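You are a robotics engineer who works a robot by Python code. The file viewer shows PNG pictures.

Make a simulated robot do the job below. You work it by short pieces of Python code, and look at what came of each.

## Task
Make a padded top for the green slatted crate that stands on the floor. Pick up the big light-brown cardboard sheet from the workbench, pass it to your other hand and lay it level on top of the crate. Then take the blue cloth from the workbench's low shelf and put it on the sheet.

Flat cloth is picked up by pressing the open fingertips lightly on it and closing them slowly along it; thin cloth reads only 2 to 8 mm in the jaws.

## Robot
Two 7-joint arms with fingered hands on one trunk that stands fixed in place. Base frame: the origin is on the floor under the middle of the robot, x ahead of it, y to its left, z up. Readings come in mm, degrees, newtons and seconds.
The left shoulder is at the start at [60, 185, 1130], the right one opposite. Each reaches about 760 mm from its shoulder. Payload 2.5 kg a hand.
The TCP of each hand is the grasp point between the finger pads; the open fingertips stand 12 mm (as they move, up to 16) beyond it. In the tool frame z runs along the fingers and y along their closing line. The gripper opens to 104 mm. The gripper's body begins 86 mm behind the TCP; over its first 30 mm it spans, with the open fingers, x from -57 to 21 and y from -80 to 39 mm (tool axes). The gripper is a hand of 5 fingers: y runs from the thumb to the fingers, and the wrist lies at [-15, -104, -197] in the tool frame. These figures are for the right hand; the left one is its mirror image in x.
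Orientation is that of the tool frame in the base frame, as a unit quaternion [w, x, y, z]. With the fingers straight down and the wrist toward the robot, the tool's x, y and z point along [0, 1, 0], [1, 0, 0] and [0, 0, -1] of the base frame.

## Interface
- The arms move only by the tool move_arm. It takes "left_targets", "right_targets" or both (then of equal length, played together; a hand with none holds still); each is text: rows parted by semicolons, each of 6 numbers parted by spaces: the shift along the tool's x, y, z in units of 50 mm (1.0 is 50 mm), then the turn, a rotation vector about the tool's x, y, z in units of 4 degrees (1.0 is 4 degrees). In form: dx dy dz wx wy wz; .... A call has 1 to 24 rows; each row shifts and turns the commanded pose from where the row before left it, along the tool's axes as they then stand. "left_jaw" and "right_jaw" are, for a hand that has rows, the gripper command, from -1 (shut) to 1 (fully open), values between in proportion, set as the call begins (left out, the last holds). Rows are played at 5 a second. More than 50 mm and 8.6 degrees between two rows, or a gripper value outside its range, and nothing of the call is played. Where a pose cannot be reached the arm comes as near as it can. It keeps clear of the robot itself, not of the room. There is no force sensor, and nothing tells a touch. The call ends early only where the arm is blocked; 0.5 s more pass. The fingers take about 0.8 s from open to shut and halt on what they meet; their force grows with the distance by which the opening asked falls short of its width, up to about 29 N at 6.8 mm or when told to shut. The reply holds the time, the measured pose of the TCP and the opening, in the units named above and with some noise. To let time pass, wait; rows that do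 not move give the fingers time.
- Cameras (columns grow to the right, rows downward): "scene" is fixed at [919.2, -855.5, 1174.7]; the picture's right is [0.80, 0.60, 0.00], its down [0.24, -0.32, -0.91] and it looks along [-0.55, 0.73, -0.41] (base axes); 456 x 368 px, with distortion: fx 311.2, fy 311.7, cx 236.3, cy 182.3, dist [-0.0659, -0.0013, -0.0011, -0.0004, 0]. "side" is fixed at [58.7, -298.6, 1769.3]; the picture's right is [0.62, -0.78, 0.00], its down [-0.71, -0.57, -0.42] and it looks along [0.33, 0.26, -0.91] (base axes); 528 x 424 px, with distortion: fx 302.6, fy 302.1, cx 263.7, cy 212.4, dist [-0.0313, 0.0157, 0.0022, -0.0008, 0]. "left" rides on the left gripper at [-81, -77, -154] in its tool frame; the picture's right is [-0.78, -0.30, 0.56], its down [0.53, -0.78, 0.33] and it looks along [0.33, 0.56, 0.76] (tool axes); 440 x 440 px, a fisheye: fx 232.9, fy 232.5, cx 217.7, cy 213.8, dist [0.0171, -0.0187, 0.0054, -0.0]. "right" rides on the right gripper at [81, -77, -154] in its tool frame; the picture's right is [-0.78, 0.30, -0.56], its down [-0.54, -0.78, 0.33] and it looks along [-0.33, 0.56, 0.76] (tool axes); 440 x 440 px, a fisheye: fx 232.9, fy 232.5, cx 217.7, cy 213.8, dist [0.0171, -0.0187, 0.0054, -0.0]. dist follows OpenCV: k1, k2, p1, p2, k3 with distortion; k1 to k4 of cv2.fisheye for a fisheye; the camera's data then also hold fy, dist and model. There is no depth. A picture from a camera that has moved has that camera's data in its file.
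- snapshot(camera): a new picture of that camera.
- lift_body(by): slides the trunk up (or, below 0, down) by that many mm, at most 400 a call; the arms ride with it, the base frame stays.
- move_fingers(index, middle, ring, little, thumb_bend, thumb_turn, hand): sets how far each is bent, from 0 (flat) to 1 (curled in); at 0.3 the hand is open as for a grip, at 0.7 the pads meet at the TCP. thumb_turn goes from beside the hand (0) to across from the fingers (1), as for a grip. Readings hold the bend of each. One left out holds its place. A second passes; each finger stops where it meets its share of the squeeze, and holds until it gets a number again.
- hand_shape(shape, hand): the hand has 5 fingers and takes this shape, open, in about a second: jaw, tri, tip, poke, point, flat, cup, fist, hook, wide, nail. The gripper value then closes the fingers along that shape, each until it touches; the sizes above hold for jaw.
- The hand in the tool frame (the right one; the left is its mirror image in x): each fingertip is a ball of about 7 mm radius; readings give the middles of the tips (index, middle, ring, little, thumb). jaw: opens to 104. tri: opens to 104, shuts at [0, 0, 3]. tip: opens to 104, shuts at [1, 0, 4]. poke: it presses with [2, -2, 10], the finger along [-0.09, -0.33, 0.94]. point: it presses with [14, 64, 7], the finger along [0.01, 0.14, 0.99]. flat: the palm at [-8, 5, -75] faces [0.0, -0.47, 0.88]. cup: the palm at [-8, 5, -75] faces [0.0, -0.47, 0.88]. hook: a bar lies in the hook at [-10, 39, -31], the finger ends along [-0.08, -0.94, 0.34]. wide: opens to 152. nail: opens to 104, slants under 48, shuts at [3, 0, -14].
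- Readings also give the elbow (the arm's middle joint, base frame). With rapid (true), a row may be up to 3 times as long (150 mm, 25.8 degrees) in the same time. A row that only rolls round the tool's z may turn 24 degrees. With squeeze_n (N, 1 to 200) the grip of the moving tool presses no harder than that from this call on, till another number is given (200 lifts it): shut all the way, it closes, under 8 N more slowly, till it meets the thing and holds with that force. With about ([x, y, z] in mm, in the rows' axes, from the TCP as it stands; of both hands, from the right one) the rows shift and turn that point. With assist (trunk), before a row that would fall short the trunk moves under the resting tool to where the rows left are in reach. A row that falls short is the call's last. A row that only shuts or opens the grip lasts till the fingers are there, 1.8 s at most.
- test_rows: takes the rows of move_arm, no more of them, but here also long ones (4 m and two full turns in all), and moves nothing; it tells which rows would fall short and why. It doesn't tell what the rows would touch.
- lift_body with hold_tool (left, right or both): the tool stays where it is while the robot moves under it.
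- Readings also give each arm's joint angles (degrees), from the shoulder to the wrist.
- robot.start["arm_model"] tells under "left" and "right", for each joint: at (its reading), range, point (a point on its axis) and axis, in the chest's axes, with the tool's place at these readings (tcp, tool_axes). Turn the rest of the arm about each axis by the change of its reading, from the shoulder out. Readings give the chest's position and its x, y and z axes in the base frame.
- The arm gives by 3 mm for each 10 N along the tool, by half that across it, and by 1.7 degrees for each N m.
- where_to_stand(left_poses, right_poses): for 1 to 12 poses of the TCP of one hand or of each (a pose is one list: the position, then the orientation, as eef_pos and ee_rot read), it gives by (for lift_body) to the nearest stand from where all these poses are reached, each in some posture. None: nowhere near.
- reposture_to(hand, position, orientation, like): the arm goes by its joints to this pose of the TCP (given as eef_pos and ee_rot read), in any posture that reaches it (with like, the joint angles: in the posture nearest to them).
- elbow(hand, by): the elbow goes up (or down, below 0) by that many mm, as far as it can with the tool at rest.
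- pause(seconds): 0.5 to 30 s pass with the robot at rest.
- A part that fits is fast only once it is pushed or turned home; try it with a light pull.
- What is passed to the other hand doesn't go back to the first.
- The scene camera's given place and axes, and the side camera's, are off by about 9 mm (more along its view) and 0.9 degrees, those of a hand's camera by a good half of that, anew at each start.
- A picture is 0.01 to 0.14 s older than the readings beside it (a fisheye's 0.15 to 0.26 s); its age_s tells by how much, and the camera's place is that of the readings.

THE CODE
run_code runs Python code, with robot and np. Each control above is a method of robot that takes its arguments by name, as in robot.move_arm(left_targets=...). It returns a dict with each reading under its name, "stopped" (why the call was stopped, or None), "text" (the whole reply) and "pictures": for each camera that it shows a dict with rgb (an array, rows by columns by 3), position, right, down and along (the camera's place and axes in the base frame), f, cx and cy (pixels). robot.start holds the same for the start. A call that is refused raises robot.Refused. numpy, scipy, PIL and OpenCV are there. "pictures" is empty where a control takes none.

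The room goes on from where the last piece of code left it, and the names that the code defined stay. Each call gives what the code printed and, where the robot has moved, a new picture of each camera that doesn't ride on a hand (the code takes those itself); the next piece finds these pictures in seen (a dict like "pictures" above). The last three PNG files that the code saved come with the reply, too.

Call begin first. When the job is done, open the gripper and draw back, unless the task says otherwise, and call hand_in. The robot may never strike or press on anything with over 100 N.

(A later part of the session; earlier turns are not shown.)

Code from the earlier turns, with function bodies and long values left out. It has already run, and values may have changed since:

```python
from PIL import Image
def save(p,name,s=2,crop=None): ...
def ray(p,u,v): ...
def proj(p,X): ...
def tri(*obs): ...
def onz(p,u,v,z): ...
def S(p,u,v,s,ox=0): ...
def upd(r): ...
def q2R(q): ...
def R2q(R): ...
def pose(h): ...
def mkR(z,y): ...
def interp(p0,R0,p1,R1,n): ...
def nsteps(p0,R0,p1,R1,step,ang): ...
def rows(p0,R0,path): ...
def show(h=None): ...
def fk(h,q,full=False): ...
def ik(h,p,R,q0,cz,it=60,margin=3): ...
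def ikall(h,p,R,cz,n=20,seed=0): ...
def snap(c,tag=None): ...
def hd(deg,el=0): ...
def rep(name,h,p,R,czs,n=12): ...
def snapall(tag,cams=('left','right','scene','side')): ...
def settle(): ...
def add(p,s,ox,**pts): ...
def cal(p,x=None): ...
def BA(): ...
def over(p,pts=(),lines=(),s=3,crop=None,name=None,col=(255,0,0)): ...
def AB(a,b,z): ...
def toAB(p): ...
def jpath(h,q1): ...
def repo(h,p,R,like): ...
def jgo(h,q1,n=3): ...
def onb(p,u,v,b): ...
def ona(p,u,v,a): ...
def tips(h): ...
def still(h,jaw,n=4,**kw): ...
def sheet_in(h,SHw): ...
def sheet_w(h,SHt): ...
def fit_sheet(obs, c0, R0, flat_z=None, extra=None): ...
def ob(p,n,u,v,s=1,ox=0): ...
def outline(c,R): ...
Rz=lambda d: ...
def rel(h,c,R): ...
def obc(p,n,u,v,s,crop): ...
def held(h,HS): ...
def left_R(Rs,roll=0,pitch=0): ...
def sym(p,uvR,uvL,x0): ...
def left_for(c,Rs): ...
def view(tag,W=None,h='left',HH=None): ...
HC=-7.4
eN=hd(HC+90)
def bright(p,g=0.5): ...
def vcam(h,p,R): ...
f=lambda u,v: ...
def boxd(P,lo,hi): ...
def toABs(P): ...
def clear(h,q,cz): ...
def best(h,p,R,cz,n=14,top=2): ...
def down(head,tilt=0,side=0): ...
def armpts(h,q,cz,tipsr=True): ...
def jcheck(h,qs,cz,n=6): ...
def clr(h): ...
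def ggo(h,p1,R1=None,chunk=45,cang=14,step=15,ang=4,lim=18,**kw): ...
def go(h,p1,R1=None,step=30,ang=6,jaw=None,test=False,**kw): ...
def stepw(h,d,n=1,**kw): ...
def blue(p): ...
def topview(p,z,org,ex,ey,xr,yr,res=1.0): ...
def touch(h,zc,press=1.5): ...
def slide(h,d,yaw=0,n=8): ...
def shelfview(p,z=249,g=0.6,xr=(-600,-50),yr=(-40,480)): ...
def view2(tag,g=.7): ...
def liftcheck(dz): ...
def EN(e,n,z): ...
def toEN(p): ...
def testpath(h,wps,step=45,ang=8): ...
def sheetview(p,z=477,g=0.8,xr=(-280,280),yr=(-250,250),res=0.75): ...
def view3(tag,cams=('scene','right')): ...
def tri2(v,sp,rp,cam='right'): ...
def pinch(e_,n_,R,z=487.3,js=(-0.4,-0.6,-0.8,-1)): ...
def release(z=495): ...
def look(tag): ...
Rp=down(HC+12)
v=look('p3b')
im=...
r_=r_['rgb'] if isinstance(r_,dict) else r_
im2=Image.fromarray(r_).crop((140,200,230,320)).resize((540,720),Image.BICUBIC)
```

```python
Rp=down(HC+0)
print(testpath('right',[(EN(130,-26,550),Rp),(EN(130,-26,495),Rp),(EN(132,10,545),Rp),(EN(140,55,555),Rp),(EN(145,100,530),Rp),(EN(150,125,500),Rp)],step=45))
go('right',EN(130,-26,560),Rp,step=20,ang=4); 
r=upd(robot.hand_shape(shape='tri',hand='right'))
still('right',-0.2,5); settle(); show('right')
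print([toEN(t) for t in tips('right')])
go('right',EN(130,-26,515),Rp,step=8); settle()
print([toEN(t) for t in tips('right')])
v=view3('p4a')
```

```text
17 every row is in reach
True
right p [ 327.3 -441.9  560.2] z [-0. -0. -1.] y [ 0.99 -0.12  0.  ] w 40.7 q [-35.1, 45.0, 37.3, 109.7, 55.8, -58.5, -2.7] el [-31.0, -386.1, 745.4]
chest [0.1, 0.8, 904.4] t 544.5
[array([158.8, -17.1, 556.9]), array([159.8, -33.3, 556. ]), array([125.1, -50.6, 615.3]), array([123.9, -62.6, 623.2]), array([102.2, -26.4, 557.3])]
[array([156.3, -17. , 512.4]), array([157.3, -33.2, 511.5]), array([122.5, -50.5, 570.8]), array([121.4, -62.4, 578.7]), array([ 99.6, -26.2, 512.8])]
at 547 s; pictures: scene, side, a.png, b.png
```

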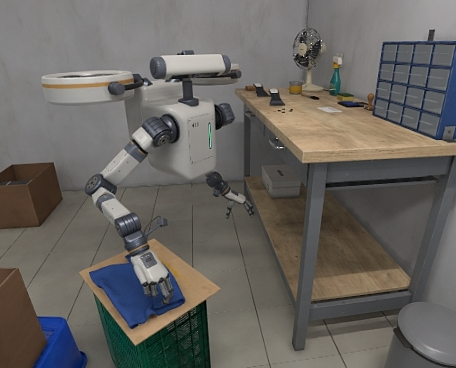

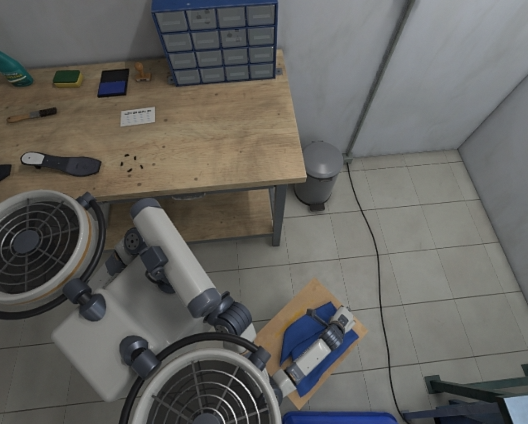

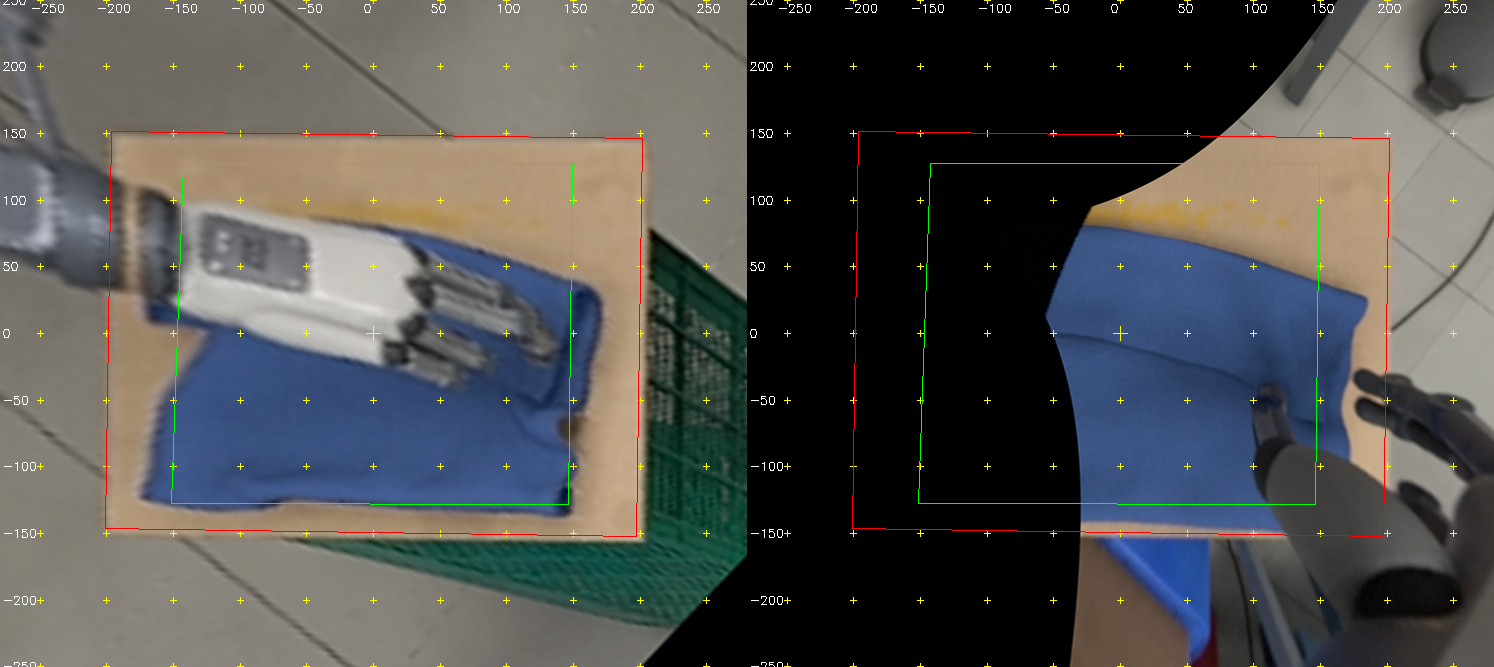

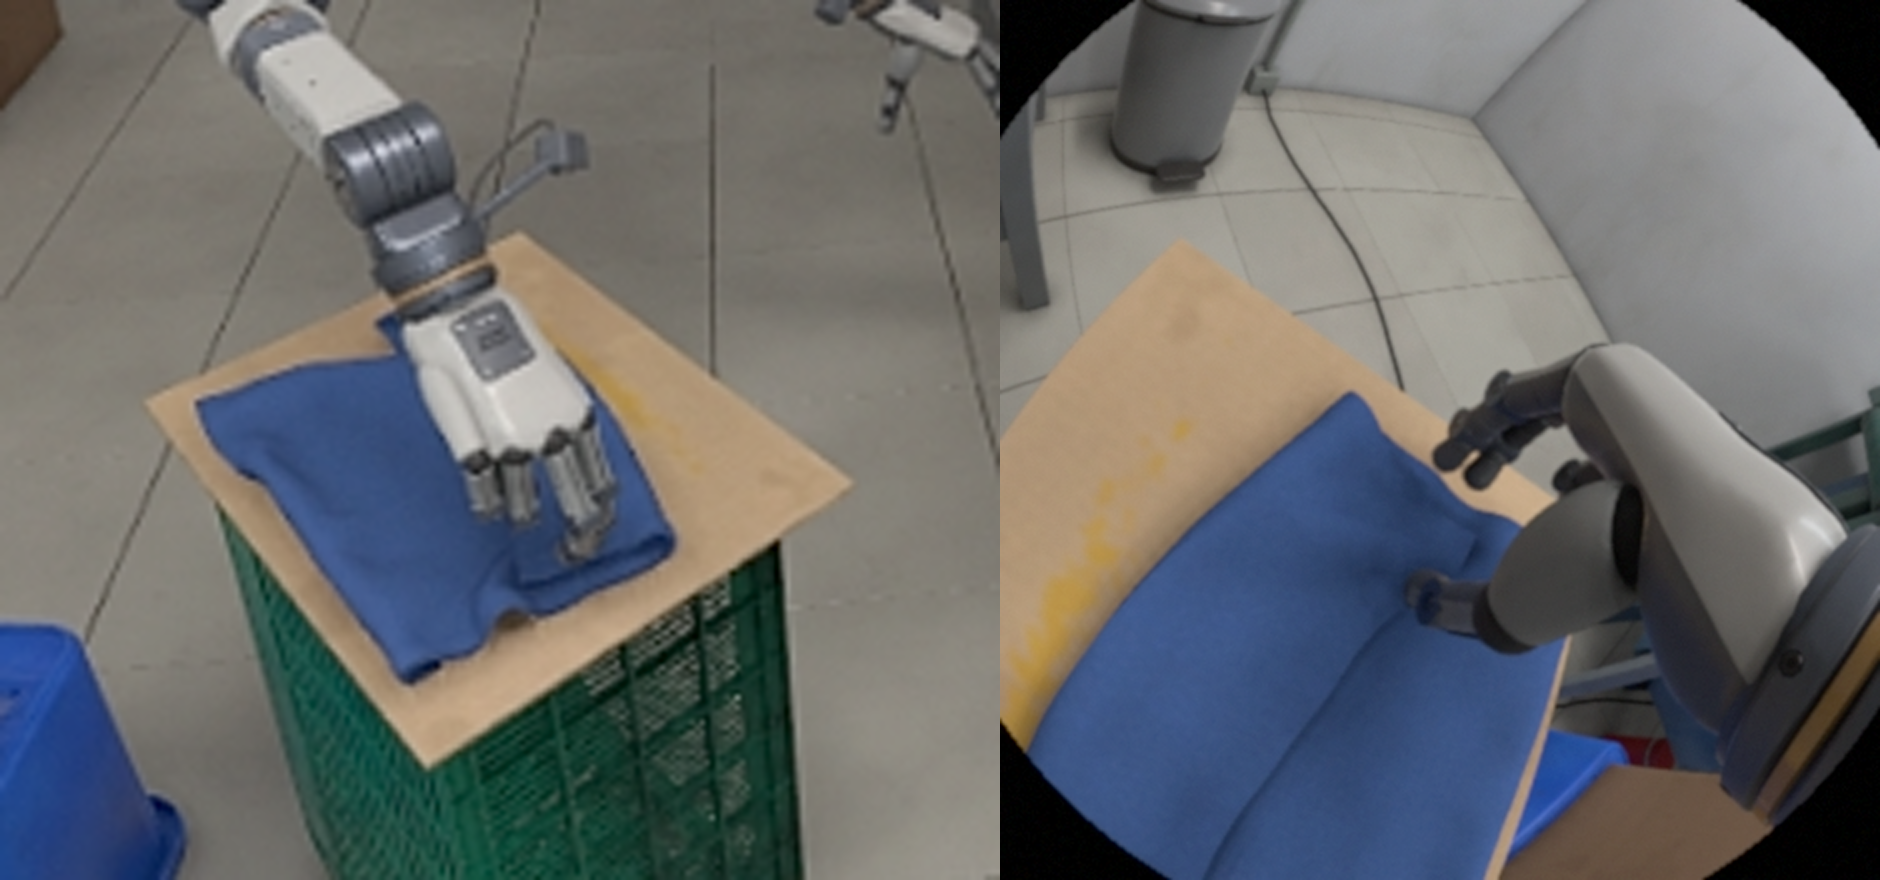

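```python
pinch(132,-26,Rp,z=494.0,js=(-0.45,-0.65,-0.85,-1))
stepw('right',[0,0,12],3); 
go('right',EN(132,-18,522),Rp,step=5); settle(); show('right')
v=view3('p4b')
```

```text
down [130.1 -24.9 493.9] 40.6 [490.5 489.7 549.  557.  491. ]
-0.45 21.6; -0.65 15.5; -0.85 7.4; -1 2.7; 2.1 [130.2 -25.  494. ]
right p [ 327.  -434.3  522.5] z [-0.01  0.   -1.  ] y [ 0.99 -0.13 -0.01] w 1.0 q [-32.8, 42.4, 30.8, 105.9, 52.3, -53.5, -3.8] el [-30.2, -373.0, 731.2]
chest [0.1, 0.8, 904.4] t 561.1
at 562 s; pictures: scene, side, a.png, b.png
```

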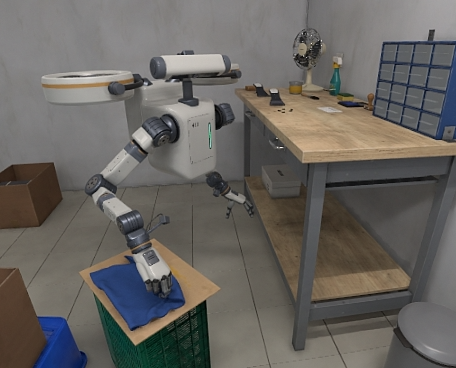

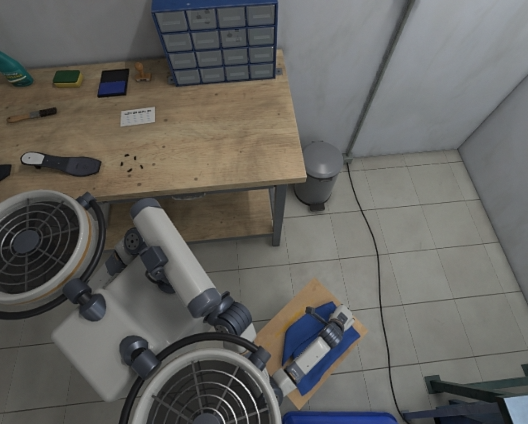

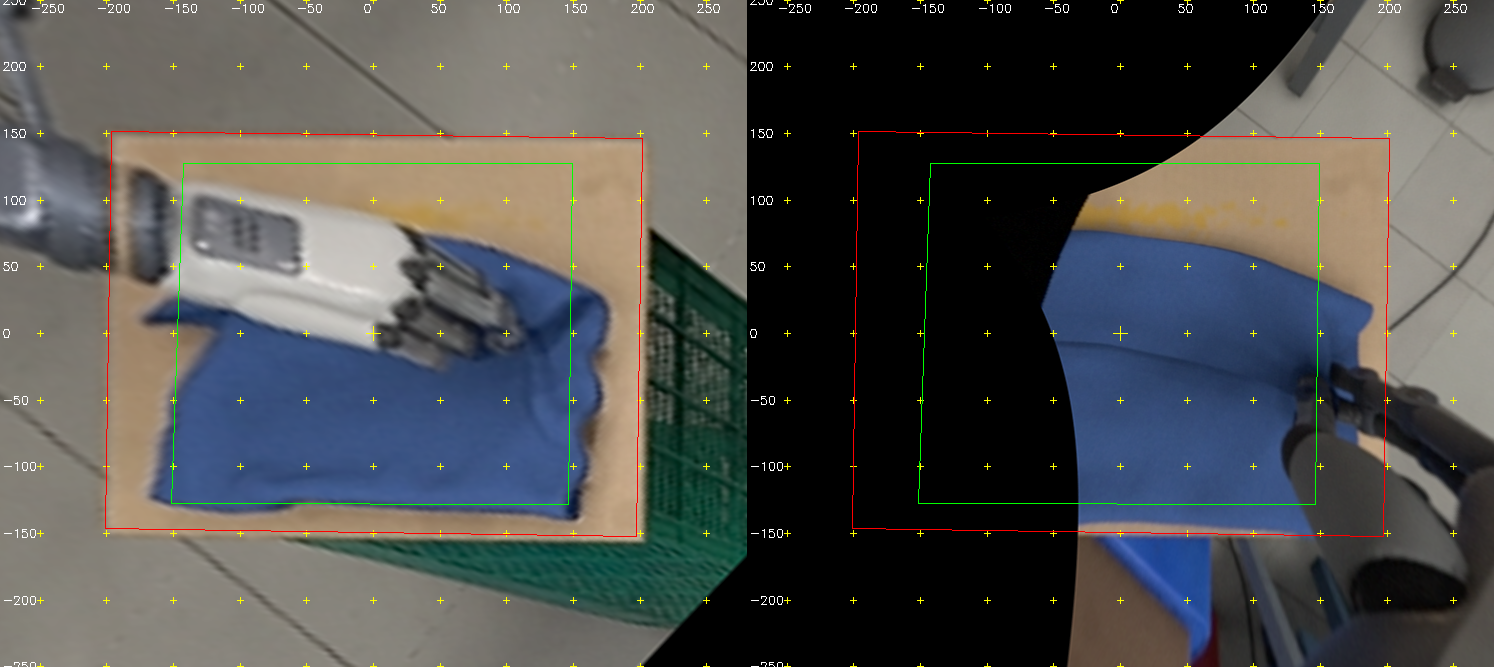

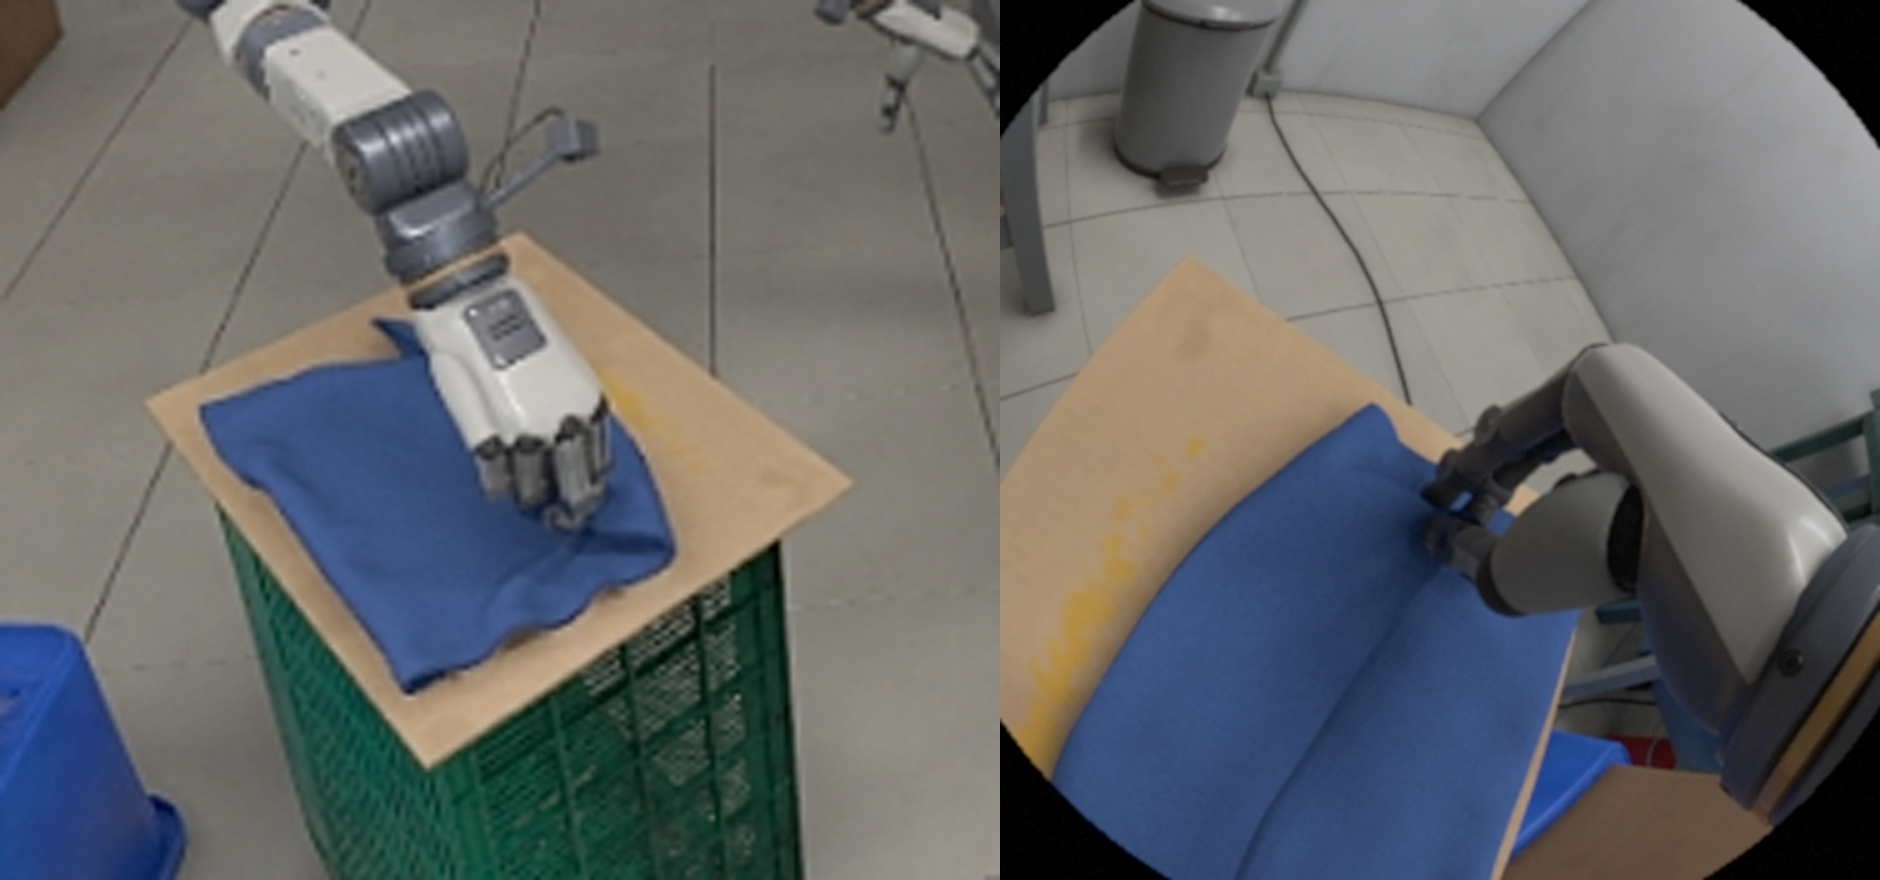

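```python
go('right',EN(133,8,545),Rp,step=5); settle(); show('right')
v=view3('p4c')
```

```text
right p [ 335.1 -407.5  545.5] z [ 0. -0. -1.] y [ 0.99 -0.13  0.  ] w 1.0 q [-32.4, 41.6, 30.6, 113.7, 46.9, -58.4, 3.6] el [-31.7, -371.1, 728.1]
chest [0.1, 0.8, 904.4] t 567.0
at 567 s; pictures: scene, side, a.png, b.png
```

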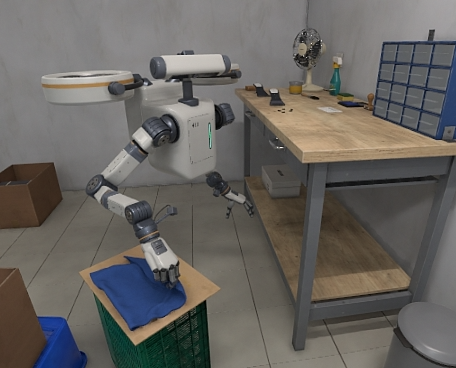

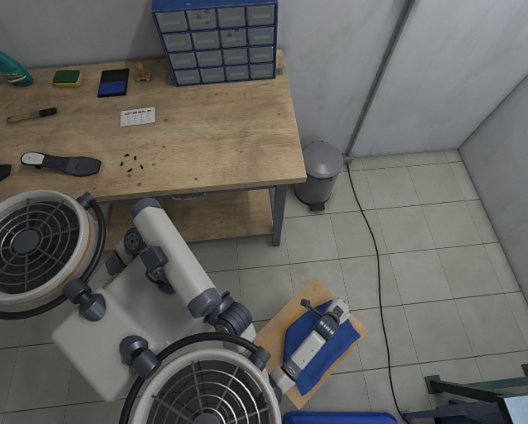

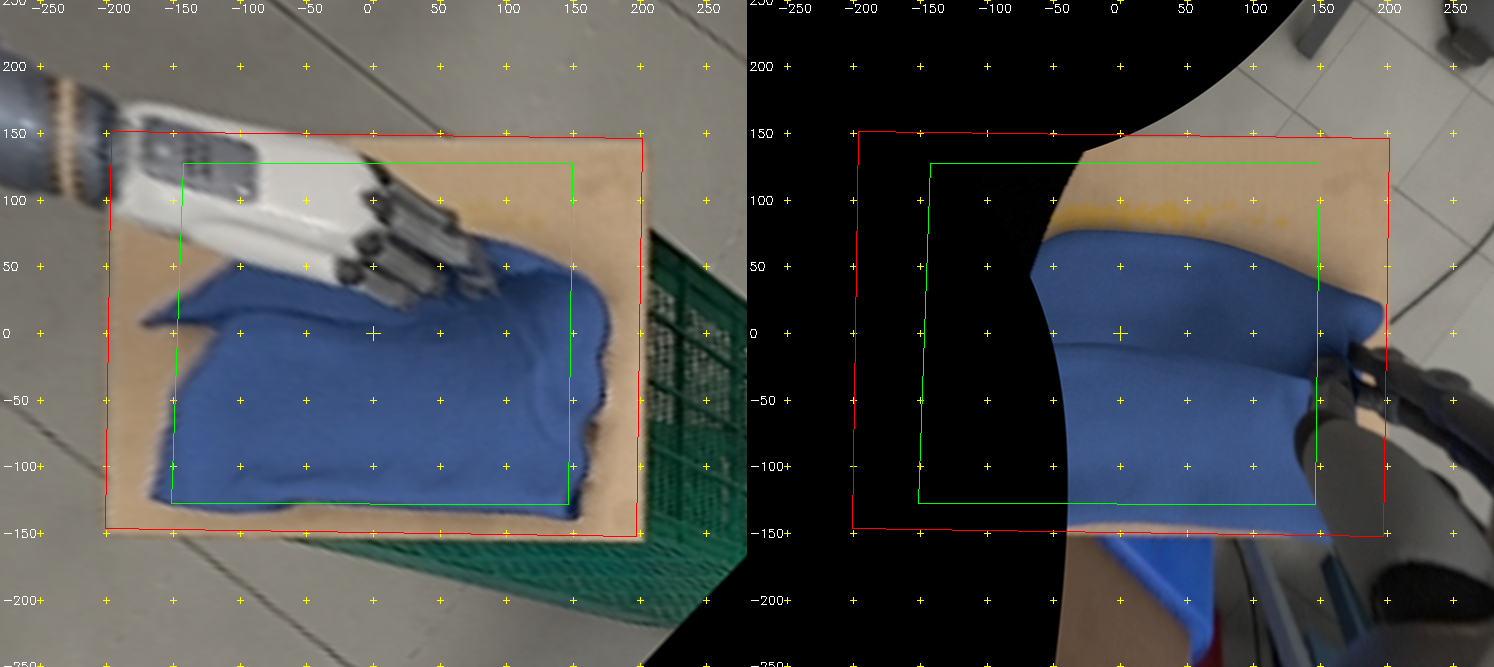

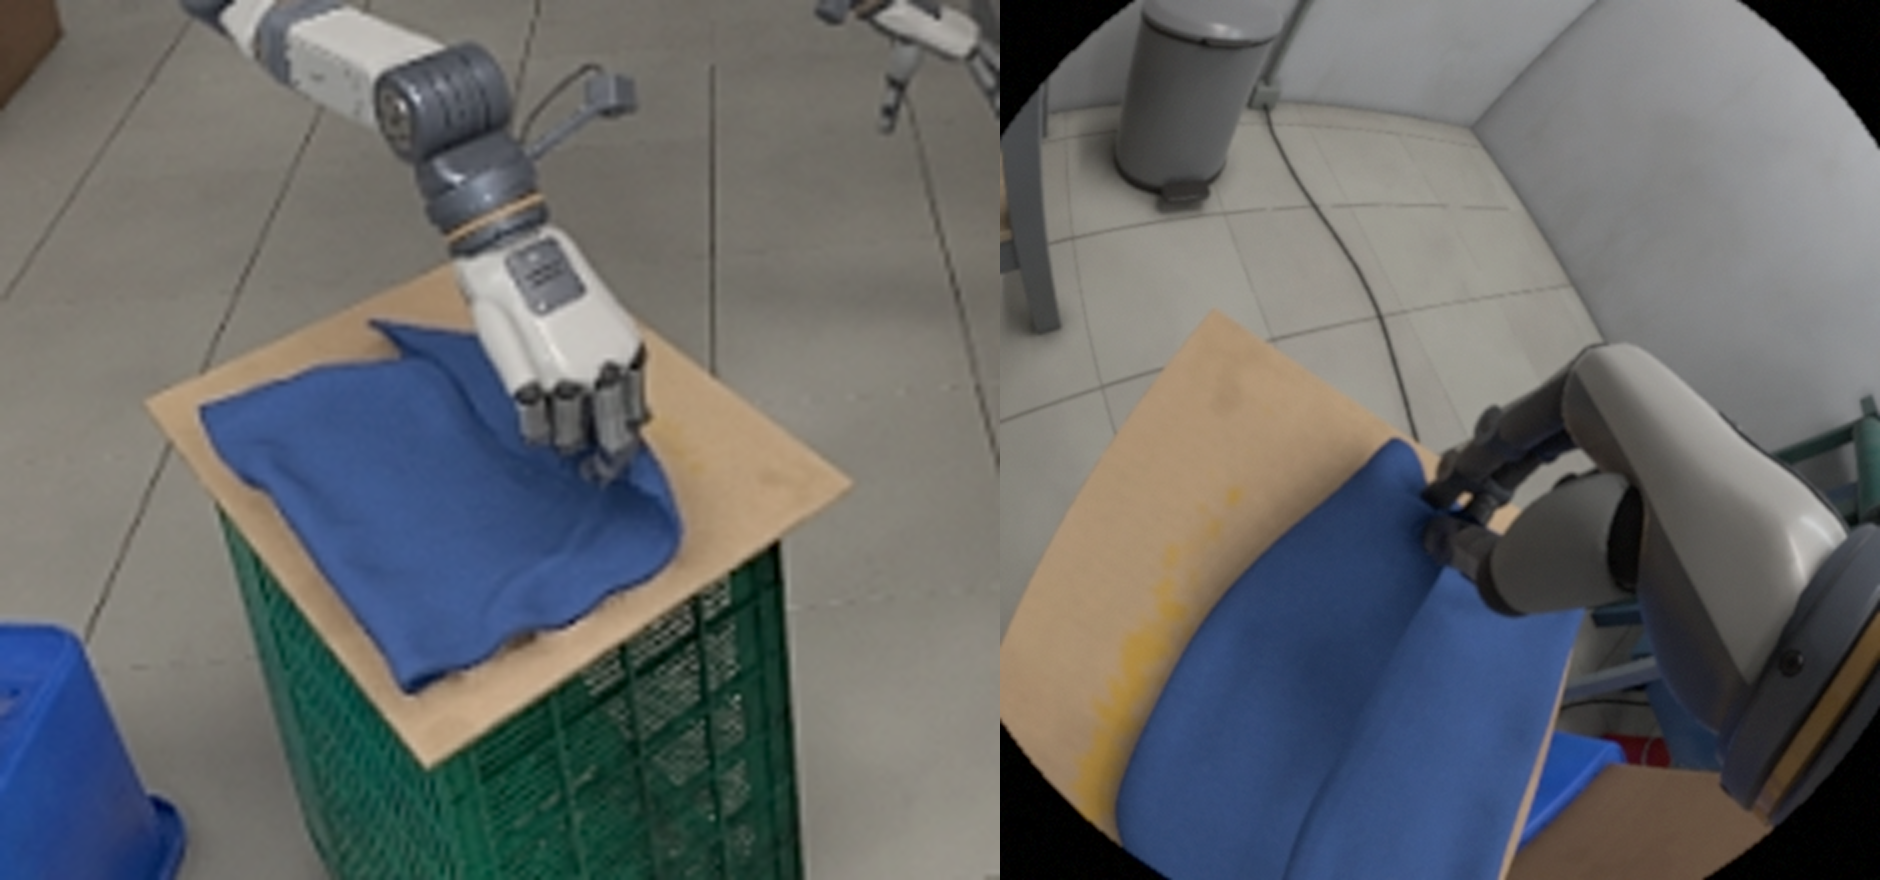

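```python
for s in (30,-30): print(s, down(HC,0,s)[:,2]@eN)
sg=1 if down(HC,0,30)[:,2]@eN<0 else -1
for smax,hh in ((60,0),(45,0),(45,-15),(30,0)):
    W=[(EN(136,45,562),down(HC+hh/3,0,sg*smax/3)),(EN(140,90,555),down(HC+2*hh/3,0,sg*smax*2/3)),(EN(143,122,520),down(HC+hh,0,sg*smax)),(EN(143,128,500),down(HC+hh,0,sg*smax)),(EN(143,150,560),down(HC+hh,0,sg*smax))]
    print(smax,hh,testpath('right',W,step=45))
```

```text
30 0.49999999999999994
-30 -0.49999999999999994
12 every row is in reach
60 0 True
9 every row is in reach
45 0 True
9 every row is in reach
45 -15 True
9 every row is in reach
30 0 True
at 571 s; pictures: scene, side
```

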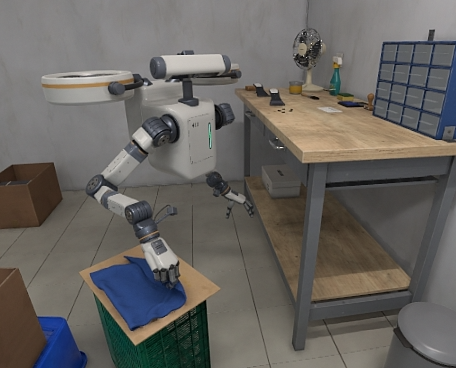

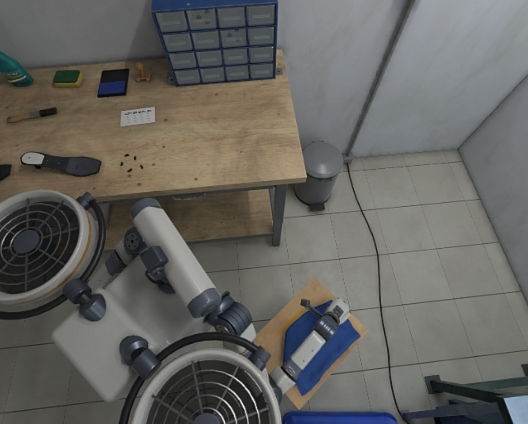

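```python
go('right',EN(137,45,562),down(HC,0,-20),step=7,ang=3)
go('right',EN(141,88,553),down(HC,0,-42),step=7,ang=3); settle(); show('right'); print(clr('right'))
v=view3('p4d')
```

```text
right p [ 352.9 -328.7  550. ] z [-0.09 -0.66 -0.74] y [ 0.99 -0.13 -0.  ] w 0.1 q [-9.4, 32.9, -18.0, 124.6, -24.7, -90.1, 19.1] el [44.2, -327.7, 671.8]
chest [1.2, 0.2, 901.9] t 578.7
{'chest': 72, 'bench': 286, 'sheet': 69}
at 579 s; pictures: scene, side, a.png, b.png
```

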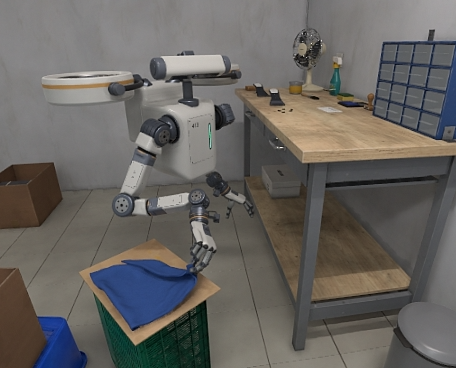

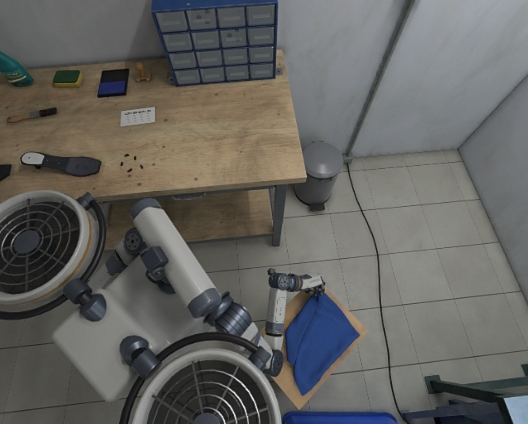

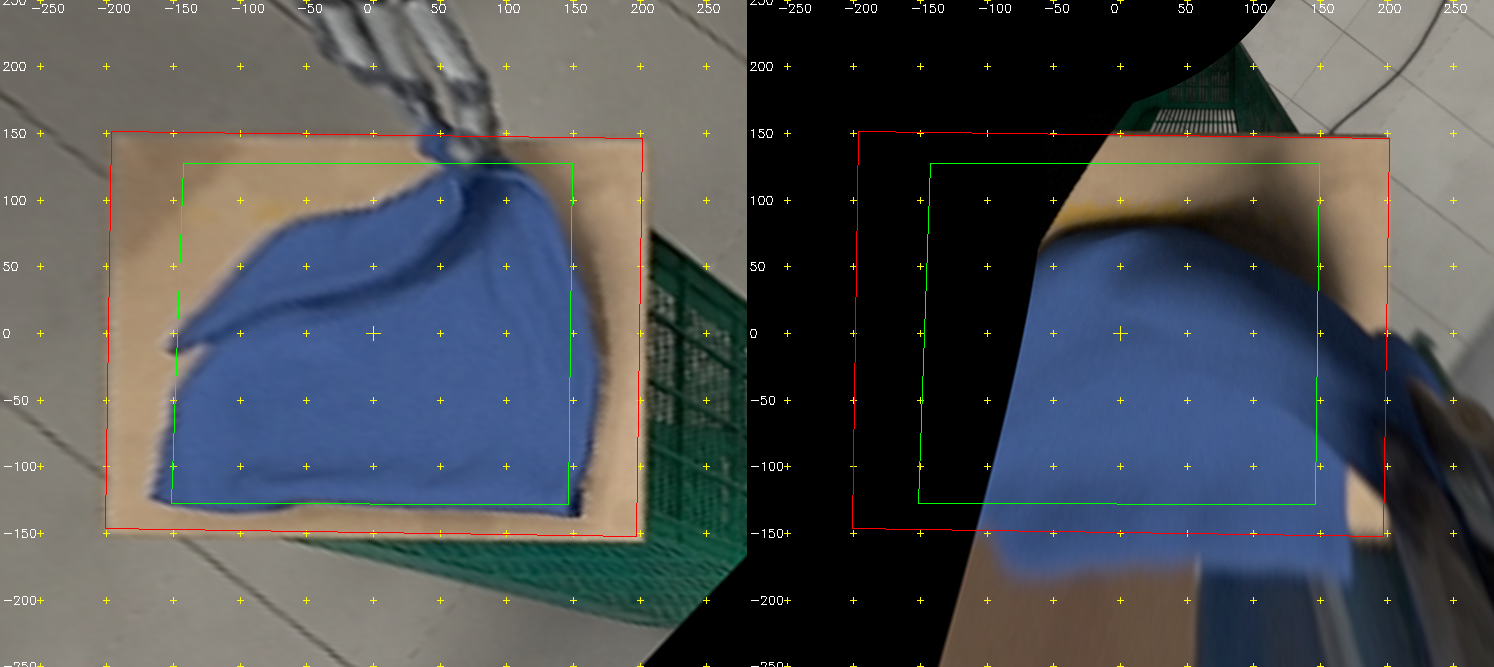

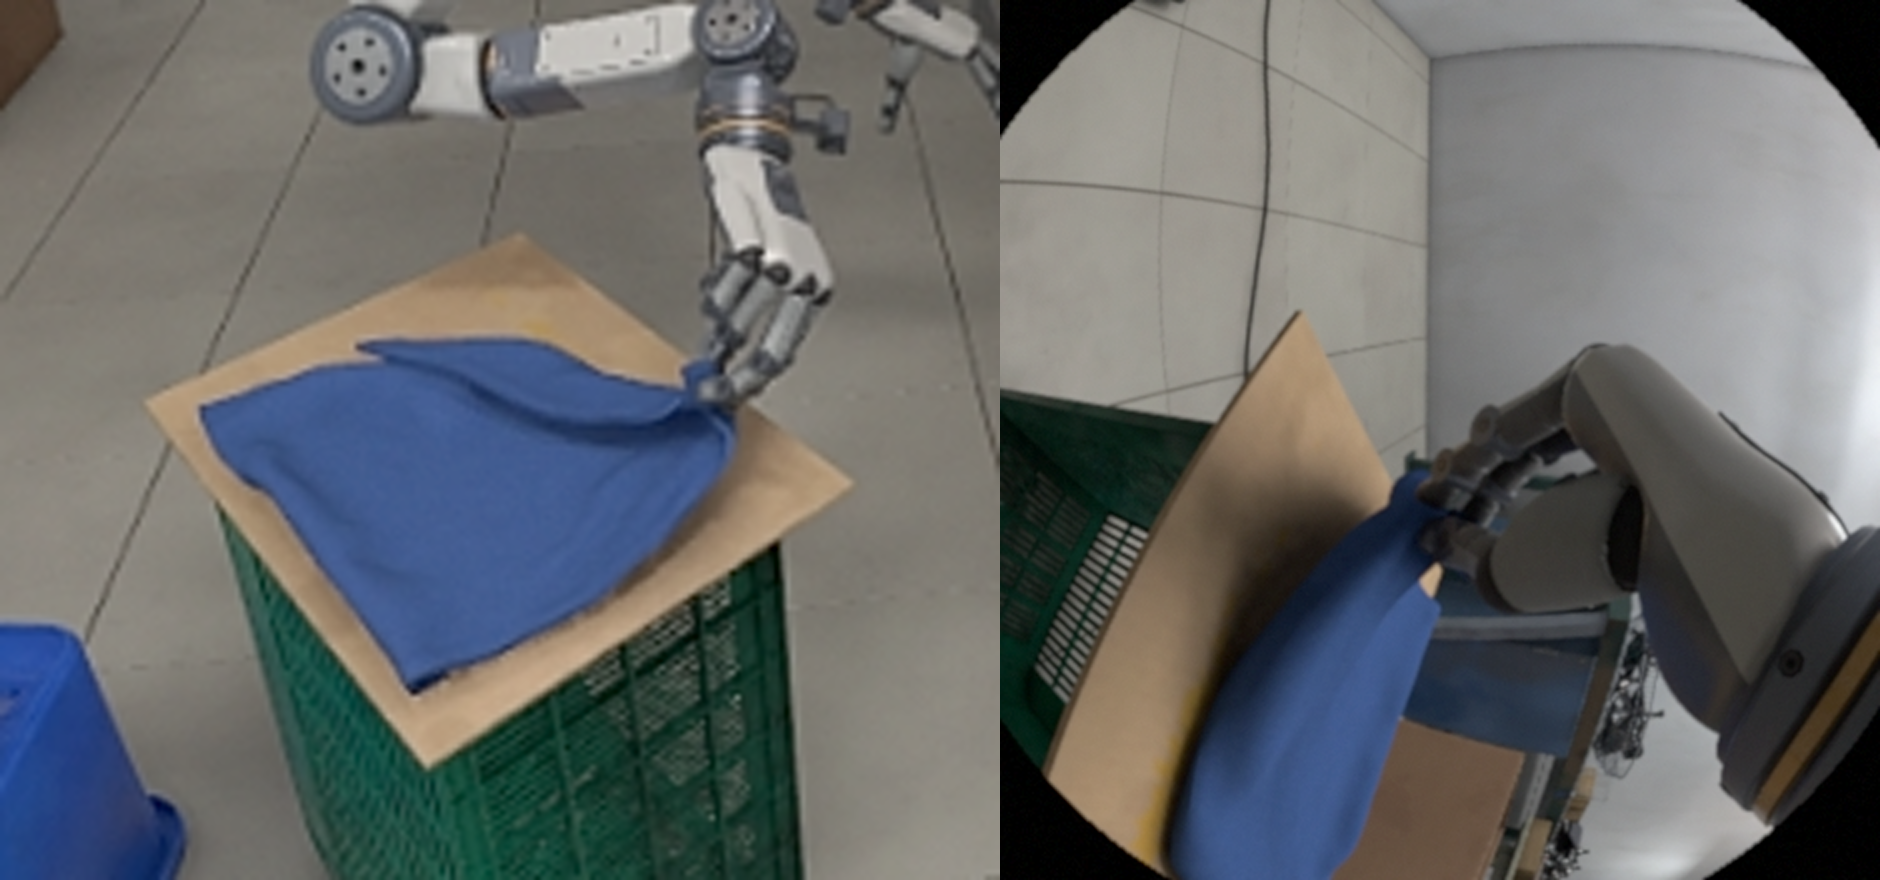

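```python
go('right',EN(147,112,532),down(HC,0,-52),step=6,ang=3)
go('right',EN(150,122,505),down(HC,0,-55),step=6,ang=3); settle(); show('right'); print(clr('right'), tips('right')[:,2].round(1))
v=view3('p4e')
```

```text
right p [ 364.3 -295.6  504.8] z [-0.1  -0.81 -0.57] y [ 0.99 -0.12  0.  ] w 0.1 q [-2.4, 23.2, -33.2, 105.5, -44.8, -90.6, 23.0] el [65.9, -281.0, 647.9]
chest [1.2, 0.2, 901.9] t 586.1
{'chest': 58, 'bench': 251, 'sheet': 18} [494.  511.1 563.5 575.3 502.4]
at 586 s; pictures: scene, side, a.png, b.png
```

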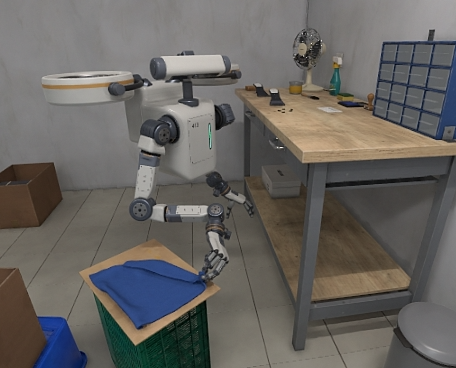

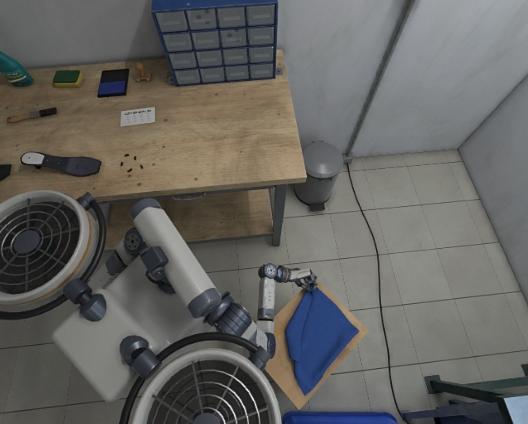

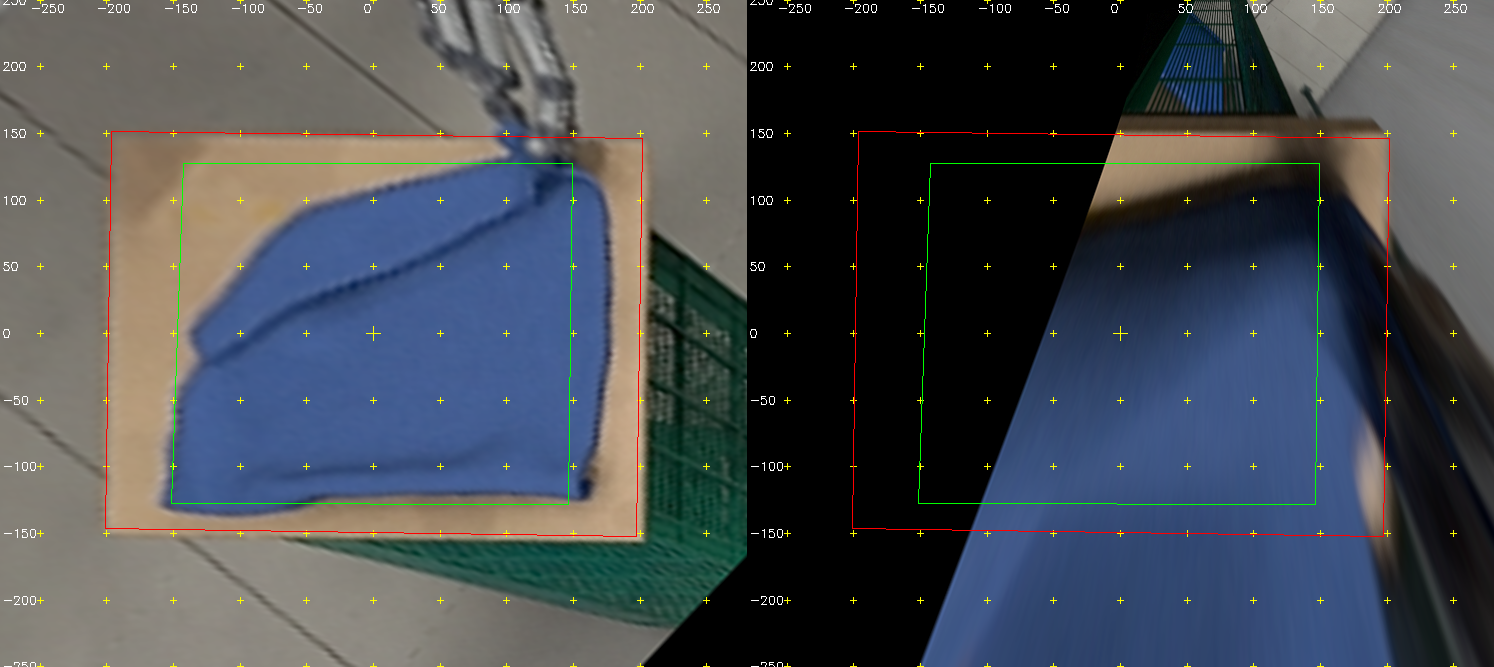

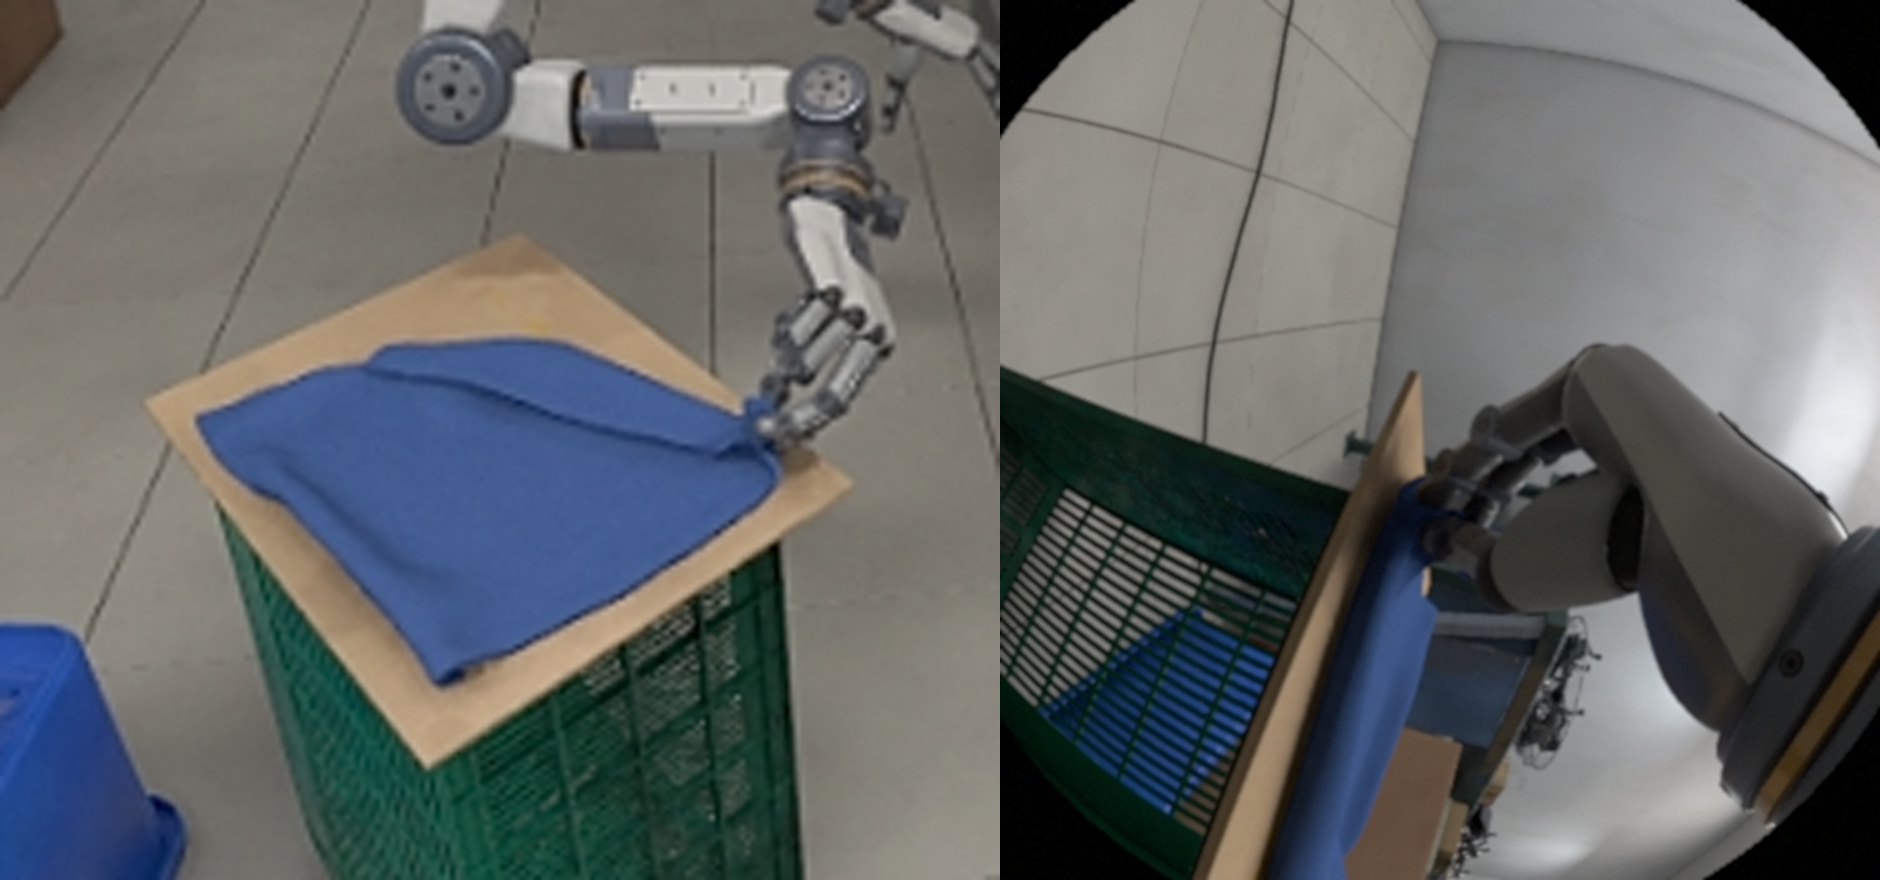

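```python
go('right',EN(149,119,502),down(HC,0,-55),step=3)
still('right',-0.6,3); still('right',-0.3,3)
p,R=pose('right'); go('right',p-R[:,2]*25+np.array([0,0,5]),R,step=6)
p,R=pose('right'); 
W=[(EN(149,140,570),down(HC,0,-45)),(EN(135,70,600),down(HC,0,-10))]
if testpath('right',W):
    for p_,R_ in W: go('right',p_,R_,step=15,ang=4)
v=look('p4f')
```

```text
7 every row is in reach
8 every row is in reach
right p [ 291.5 -449.9  661.3] z [-0.11 -0.14 -0.98] y [ 0.64  0.75 -0.17] w 103.9 q [-20.8, 59.8, 46.2, 96.5, 87.1, -100.2, -59.2] el [26.5, -426.5, 781.4]
chest [0.4, 1.1, 902.1] t 601.2
at 602 s; pictures: scene, side, a.png, b.png
```

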